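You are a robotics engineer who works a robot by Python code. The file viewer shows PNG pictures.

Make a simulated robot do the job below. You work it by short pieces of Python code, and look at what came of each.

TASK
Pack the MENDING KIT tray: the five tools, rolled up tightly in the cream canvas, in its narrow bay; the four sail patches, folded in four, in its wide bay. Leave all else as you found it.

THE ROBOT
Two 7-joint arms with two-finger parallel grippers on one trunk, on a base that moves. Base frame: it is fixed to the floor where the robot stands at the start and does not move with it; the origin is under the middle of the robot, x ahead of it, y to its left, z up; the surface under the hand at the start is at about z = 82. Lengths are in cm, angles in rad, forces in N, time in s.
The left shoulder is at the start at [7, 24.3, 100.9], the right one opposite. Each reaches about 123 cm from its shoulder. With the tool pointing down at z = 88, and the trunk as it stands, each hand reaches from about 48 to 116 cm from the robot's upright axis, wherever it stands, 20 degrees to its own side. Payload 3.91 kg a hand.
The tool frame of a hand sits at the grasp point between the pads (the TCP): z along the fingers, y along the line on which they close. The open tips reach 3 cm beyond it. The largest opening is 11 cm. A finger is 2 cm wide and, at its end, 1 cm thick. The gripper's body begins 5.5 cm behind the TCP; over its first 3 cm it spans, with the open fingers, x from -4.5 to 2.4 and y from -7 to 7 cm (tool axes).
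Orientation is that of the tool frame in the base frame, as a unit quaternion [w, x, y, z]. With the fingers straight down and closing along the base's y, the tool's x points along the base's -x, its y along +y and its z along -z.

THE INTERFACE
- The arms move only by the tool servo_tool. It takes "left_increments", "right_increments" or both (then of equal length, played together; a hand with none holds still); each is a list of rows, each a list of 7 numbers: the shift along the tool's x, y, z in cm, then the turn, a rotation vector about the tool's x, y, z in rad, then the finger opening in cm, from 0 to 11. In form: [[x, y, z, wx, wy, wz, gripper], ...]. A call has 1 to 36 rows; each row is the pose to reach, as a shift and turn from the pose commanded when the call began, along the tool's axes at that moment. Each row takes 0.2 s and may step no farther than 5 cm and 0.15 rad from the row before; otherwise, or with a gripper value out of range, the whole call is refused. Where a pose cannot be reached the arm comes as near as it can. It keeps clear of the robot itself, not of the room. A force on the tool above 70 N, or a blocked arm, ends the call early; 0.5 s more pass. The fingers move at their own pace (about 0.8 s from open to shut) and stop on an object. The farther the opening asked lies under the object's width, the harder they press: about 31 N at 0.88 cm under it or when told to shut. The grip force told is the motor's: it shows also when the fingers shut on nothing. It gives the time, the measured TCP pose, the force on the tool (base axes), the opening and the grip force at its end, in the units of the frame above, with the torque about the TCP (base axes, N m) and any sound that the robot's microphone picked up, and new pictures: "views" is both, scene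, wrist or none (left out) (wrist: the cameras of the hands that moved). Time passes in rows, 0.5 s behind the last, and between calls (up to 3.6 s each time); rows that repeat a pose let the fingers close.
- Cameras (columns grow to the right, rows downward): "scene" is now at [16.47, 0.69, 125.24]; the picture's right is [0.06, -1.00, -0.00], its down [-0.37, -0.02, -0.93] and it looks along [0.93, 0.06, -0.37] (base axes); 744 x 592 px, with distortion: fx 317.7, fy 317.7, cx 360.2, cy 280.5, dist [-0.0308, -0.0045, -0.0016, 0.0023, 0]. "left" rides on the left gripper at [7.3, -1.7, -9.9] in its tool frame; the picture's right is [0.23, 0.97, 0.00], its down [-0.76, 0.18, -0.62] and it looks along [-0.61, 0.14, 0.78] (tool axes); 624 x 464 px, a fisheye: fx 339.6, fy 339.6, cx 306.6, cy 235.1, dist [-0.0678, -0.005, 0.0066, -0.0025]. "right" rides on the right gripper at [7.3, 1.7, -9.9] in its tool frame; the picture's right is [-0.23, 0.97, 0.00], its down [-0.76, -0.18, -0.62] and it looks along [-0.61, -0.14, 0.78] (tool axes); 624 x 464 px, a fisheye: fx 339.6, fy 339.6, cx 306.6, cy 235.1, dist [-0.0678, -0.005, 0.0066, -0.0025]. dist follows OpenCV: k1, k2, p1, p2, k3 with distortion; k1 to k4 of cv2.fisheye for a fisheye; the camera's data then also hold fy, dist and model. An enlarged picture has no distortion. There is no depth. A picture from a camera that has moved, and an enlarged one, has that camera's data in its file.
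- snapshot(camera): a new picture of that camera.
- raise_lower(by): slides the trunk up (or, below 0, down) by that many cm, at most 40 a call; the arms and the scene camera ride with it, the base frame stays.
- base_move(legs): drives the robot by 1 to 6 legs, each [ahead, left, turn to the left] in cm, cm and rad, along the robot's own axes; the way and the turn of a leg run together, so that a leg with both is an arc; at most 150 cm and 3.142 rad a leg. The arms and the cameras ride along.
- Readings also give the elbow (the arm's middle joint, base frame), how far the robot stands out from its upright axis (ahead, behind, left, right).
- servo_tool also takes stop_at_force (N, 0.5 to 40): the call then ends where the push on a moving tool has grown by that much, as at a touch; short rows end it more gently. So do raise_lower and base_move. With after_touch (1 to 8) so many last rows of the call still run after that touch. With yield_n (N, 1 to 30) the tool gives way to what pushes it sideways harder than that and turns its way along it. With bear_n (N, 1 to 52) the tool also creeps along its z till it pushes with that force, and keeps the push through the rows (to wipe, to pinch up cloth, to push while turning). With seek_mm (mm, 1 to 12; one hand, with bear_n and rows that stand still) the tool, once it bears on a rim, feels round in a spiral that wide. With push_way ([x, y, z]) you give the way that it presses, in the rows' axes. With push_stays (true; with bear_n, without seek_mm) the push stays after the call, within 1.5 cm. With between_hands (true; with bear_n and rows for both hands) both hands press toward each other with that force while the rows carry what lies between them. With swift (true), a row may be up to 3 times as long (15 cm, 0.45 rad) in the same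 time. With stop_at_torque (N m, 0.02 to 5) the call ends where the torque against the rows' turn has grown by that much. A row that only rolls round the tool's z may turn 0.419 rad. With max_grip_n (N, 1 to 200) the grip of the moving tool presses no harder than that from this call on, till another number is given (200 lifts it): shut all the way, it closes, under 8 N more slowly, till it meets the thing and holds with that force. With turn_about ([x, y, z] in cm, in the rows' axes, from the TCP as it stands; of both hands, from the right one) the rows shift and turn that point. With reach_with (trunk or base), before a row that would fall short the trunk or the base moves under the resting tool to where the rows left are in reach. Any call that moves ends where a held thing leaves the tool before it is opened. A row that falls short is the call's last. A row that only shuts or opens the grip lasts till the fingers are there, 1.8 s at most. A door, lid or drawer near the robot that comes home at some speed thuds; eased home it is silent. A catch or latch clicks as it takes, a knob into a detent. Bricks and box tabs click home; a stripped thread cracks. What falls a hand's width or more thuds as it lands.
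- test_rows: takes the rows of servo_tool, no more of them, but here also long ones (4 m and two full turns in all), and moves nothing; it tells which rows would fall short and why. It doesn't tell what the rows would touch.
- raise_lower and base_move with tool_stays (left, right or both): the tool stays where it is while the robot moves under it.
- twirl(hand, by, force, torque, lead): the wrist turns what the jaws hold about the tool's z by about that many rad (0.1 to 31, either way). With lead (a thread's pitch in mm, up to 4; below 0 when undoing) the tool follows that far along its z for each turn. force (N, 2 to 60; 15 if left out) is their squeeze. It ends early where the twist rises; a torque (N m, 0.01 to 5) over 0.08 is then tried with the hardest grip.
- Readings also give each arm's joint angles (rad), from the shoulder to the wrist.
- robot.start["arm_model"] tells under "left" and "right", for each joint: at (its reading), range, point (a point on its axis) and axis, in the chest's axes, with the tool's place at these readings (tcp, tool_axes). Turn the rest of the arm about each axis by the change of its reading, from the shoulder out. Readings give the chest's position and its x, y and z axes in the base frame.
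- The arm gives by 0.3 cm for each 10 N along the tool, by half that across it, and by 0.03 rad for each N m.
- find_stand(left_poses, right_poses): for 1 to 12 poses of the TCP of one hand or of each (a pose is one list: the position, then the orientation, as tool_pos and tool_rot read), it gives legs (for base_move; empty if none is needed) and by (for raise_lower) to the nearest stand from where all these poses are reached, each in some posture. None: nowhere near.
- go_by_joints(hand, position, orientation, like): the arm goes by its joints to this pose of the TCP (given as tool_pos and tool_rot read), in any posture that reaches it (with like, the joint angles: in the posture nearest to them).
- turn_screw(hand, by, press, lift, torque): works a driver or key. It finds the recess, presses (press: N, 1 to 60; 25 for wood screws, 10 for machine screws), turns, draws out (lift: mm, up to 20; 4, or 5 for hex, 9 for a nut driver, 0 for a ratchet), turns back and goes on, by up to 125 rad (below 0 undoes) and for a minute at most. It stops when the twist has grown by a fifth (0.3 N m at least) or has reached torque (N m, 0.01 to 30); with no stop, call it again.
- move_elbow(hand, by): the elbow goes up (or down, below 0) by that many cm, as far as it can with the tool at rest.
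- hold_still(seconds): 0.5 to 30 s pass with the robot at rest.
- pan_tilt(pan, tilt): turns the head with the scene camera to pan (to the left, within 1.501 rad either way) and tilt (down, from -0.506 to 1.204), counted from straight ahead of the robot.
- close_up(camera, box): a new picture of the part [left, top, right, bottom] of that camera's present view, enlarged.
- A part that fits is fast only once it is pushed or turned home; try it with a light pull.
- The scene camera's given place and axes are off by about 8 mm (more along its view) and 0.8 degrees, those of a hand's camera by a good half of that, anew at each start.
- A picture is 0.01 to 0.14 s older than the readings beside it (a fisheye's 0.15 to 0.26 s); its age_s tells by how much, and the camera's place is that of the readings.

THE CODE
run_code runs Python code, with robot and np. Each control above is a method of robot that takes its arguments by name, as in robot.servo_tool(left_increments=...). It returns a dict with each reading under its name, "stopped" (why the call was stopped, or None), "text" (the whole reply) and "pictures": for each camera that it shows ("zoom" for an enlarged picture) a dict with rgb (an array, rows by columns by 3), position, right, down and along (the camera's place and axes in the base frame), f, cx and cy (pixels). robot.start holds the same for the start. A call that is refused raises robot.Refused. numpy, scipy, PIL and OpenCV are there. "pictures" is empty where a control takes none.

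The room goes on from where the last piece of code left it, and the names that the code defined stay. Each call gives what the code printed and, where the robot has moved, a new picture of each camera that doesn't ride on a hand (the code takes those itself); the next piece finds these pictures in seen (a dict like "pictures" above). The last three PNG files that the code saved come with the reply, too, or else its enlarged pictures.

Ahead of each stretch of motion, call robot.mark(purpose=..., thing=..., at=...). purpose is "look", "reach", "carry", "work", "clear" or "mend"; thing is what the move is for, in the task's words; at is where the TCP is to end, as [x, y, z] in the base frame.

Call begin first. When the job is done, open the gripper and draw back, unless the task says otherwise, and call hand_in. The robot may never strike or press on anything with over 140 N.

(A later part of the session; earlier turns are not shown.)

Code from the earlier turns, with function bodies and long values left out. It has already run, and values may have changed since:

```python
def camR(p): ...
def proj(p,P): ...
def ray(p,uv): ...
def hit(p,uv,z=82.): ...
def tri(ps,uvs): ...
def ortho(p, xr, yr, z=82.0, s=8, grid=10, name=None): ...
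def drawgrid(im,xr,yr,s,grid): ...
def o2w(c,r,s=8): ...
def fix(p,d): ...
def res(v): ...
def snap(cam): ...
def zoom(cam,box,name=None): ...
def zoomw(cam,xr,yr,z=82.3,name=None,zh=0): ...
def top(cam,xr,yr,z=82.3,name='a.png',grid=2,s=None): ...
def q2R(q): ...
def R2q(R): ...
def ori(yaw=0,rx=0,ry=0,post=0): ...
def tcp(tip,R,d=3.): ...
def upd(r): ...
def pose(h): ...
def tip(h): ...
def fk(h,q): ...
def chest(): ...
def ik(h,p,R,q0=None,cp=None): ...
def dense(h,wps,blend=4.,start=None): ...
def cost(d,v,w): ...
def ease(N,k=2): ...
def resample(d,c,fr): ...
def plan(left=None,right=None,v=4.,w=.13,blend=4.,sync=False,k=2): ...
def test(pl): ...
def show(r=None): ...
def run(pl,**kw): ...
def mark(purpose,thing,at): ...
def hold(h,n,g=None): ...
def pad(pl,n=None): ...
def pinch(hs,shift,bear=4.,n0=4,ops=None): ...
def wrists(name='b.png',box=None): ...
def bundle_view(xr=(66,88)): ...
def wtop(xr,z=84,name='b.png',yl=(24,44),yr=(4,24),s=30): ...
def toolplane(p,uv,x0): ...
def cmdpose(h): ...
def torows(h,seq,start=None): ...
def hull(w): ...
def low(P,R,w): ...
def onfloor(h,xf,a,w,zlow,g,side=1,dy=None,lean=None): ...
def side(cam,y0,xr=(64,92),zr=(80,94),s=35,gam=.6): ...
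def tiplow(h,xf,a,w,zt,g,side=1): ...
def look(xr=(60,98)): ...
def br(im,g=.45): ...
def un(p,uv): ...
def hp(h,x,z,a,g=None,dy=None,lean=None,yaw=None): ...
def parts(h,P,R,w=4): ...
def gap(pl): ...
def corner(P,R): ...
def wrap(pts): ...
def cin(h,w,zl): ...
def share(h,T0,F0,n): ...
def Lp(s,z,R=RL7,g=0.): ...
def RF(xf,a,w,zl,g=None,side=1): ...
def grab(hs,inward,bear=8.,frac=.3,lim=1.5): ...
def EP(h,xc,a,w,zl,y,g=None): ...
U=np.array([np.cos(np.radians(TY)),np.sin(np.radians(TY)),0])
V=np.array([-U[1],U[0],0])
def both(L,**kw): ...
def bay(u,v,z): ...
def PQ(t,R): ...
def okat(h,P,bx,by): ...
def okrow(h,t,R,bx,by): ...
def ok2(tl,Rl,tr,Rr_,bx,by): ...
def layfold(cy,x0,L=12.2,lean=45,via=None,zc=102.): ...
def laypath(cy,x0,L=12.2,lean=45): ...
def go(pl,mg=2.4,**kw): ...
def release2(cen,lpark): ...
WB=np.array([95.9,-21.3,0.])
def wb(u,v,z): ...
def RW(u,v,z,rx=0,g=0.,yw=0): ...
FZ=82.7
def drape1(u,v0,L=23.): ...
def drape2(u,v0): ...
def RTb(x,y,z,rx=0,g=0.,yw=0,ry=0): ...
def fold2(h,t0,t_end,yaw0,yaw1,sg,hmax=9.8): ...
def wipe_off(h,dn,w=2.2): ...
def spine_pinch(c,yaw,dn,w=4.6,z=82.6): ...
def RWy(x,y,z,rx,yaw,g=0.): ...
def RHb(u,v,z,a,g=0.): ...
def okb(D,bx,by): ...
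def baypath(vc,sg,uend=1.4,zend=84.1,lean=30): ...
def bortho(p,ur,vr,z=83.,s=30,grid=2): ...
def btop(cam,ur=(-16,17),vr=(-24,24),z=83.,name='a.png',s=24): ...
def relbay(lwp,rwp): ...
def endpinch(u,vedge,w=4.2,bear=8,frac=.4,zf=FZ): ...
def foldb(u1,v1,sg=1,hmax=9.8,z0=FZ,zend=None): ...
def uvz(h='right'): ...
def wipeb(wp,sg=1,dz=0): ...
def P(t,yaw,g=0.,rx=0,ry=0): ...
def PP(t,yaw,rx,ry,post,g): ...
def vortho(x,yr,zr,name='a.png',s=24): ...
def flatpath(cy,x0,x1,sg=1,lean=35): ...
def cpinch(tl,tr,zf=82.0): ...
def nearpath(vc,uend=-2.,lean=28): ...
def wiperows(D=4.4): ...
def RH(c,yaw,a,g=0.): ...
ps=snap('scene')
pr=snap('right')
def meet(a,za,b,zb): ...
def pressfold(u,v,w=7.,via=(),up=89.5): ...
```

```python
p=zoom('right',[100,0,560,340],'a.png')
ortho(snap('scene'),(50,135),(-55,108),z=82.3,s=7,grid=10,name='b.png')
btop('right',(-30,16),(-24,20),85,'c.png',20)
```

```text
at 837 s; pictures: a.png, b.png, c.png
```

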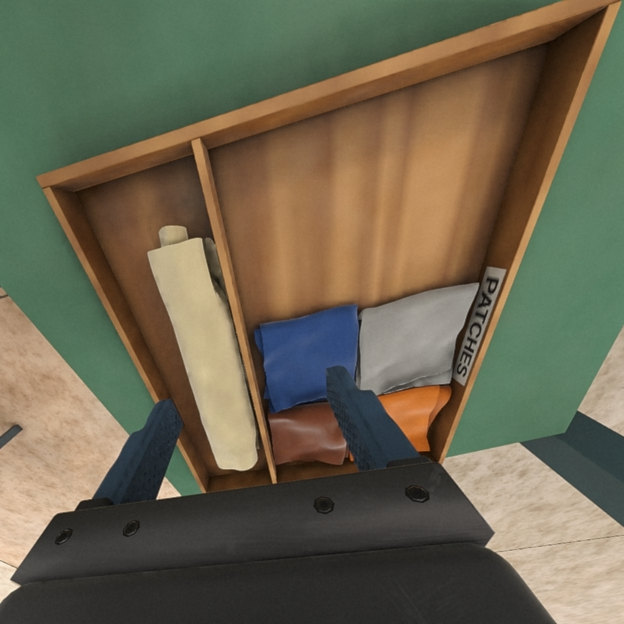

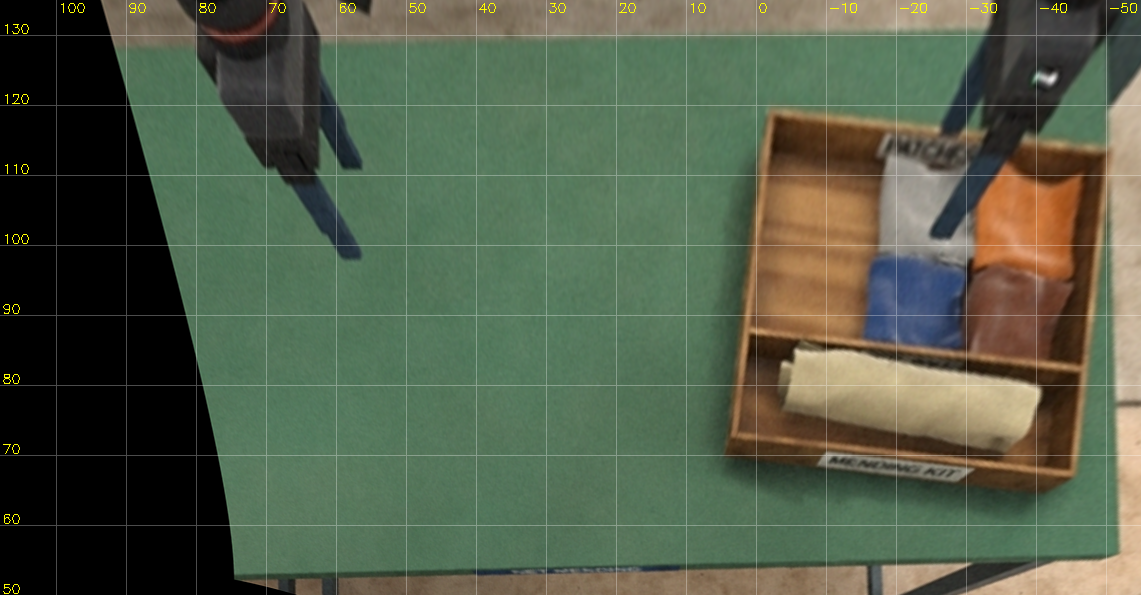

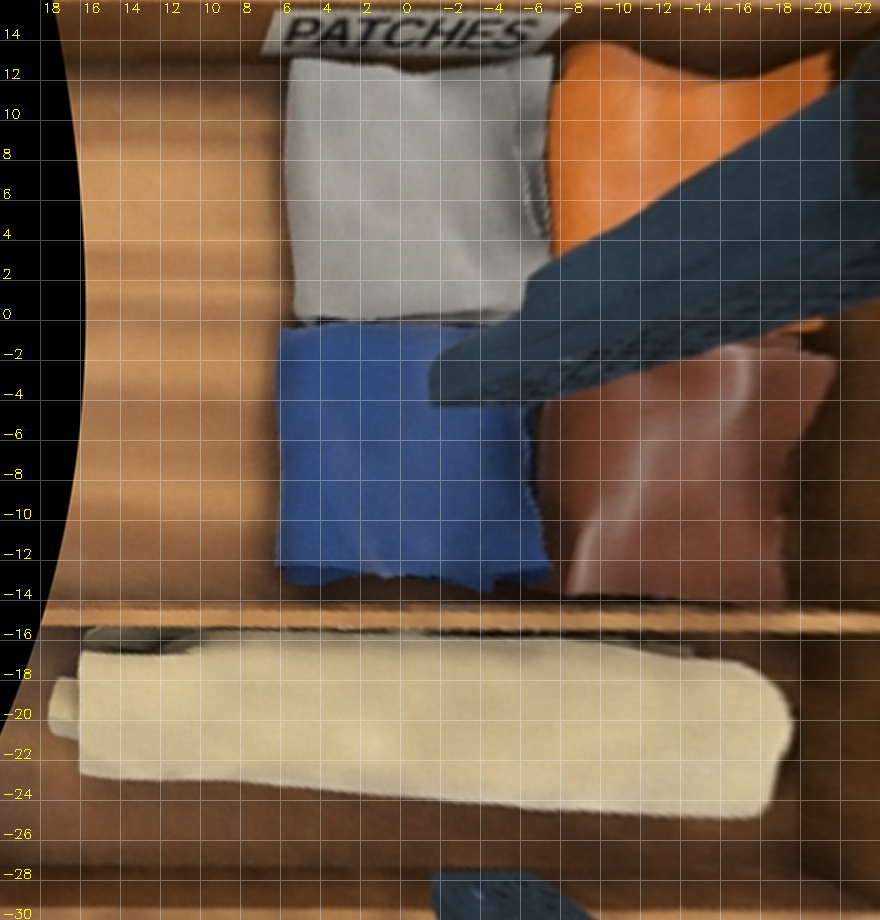

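Request:
hand_in()

```text
Handed in.
```

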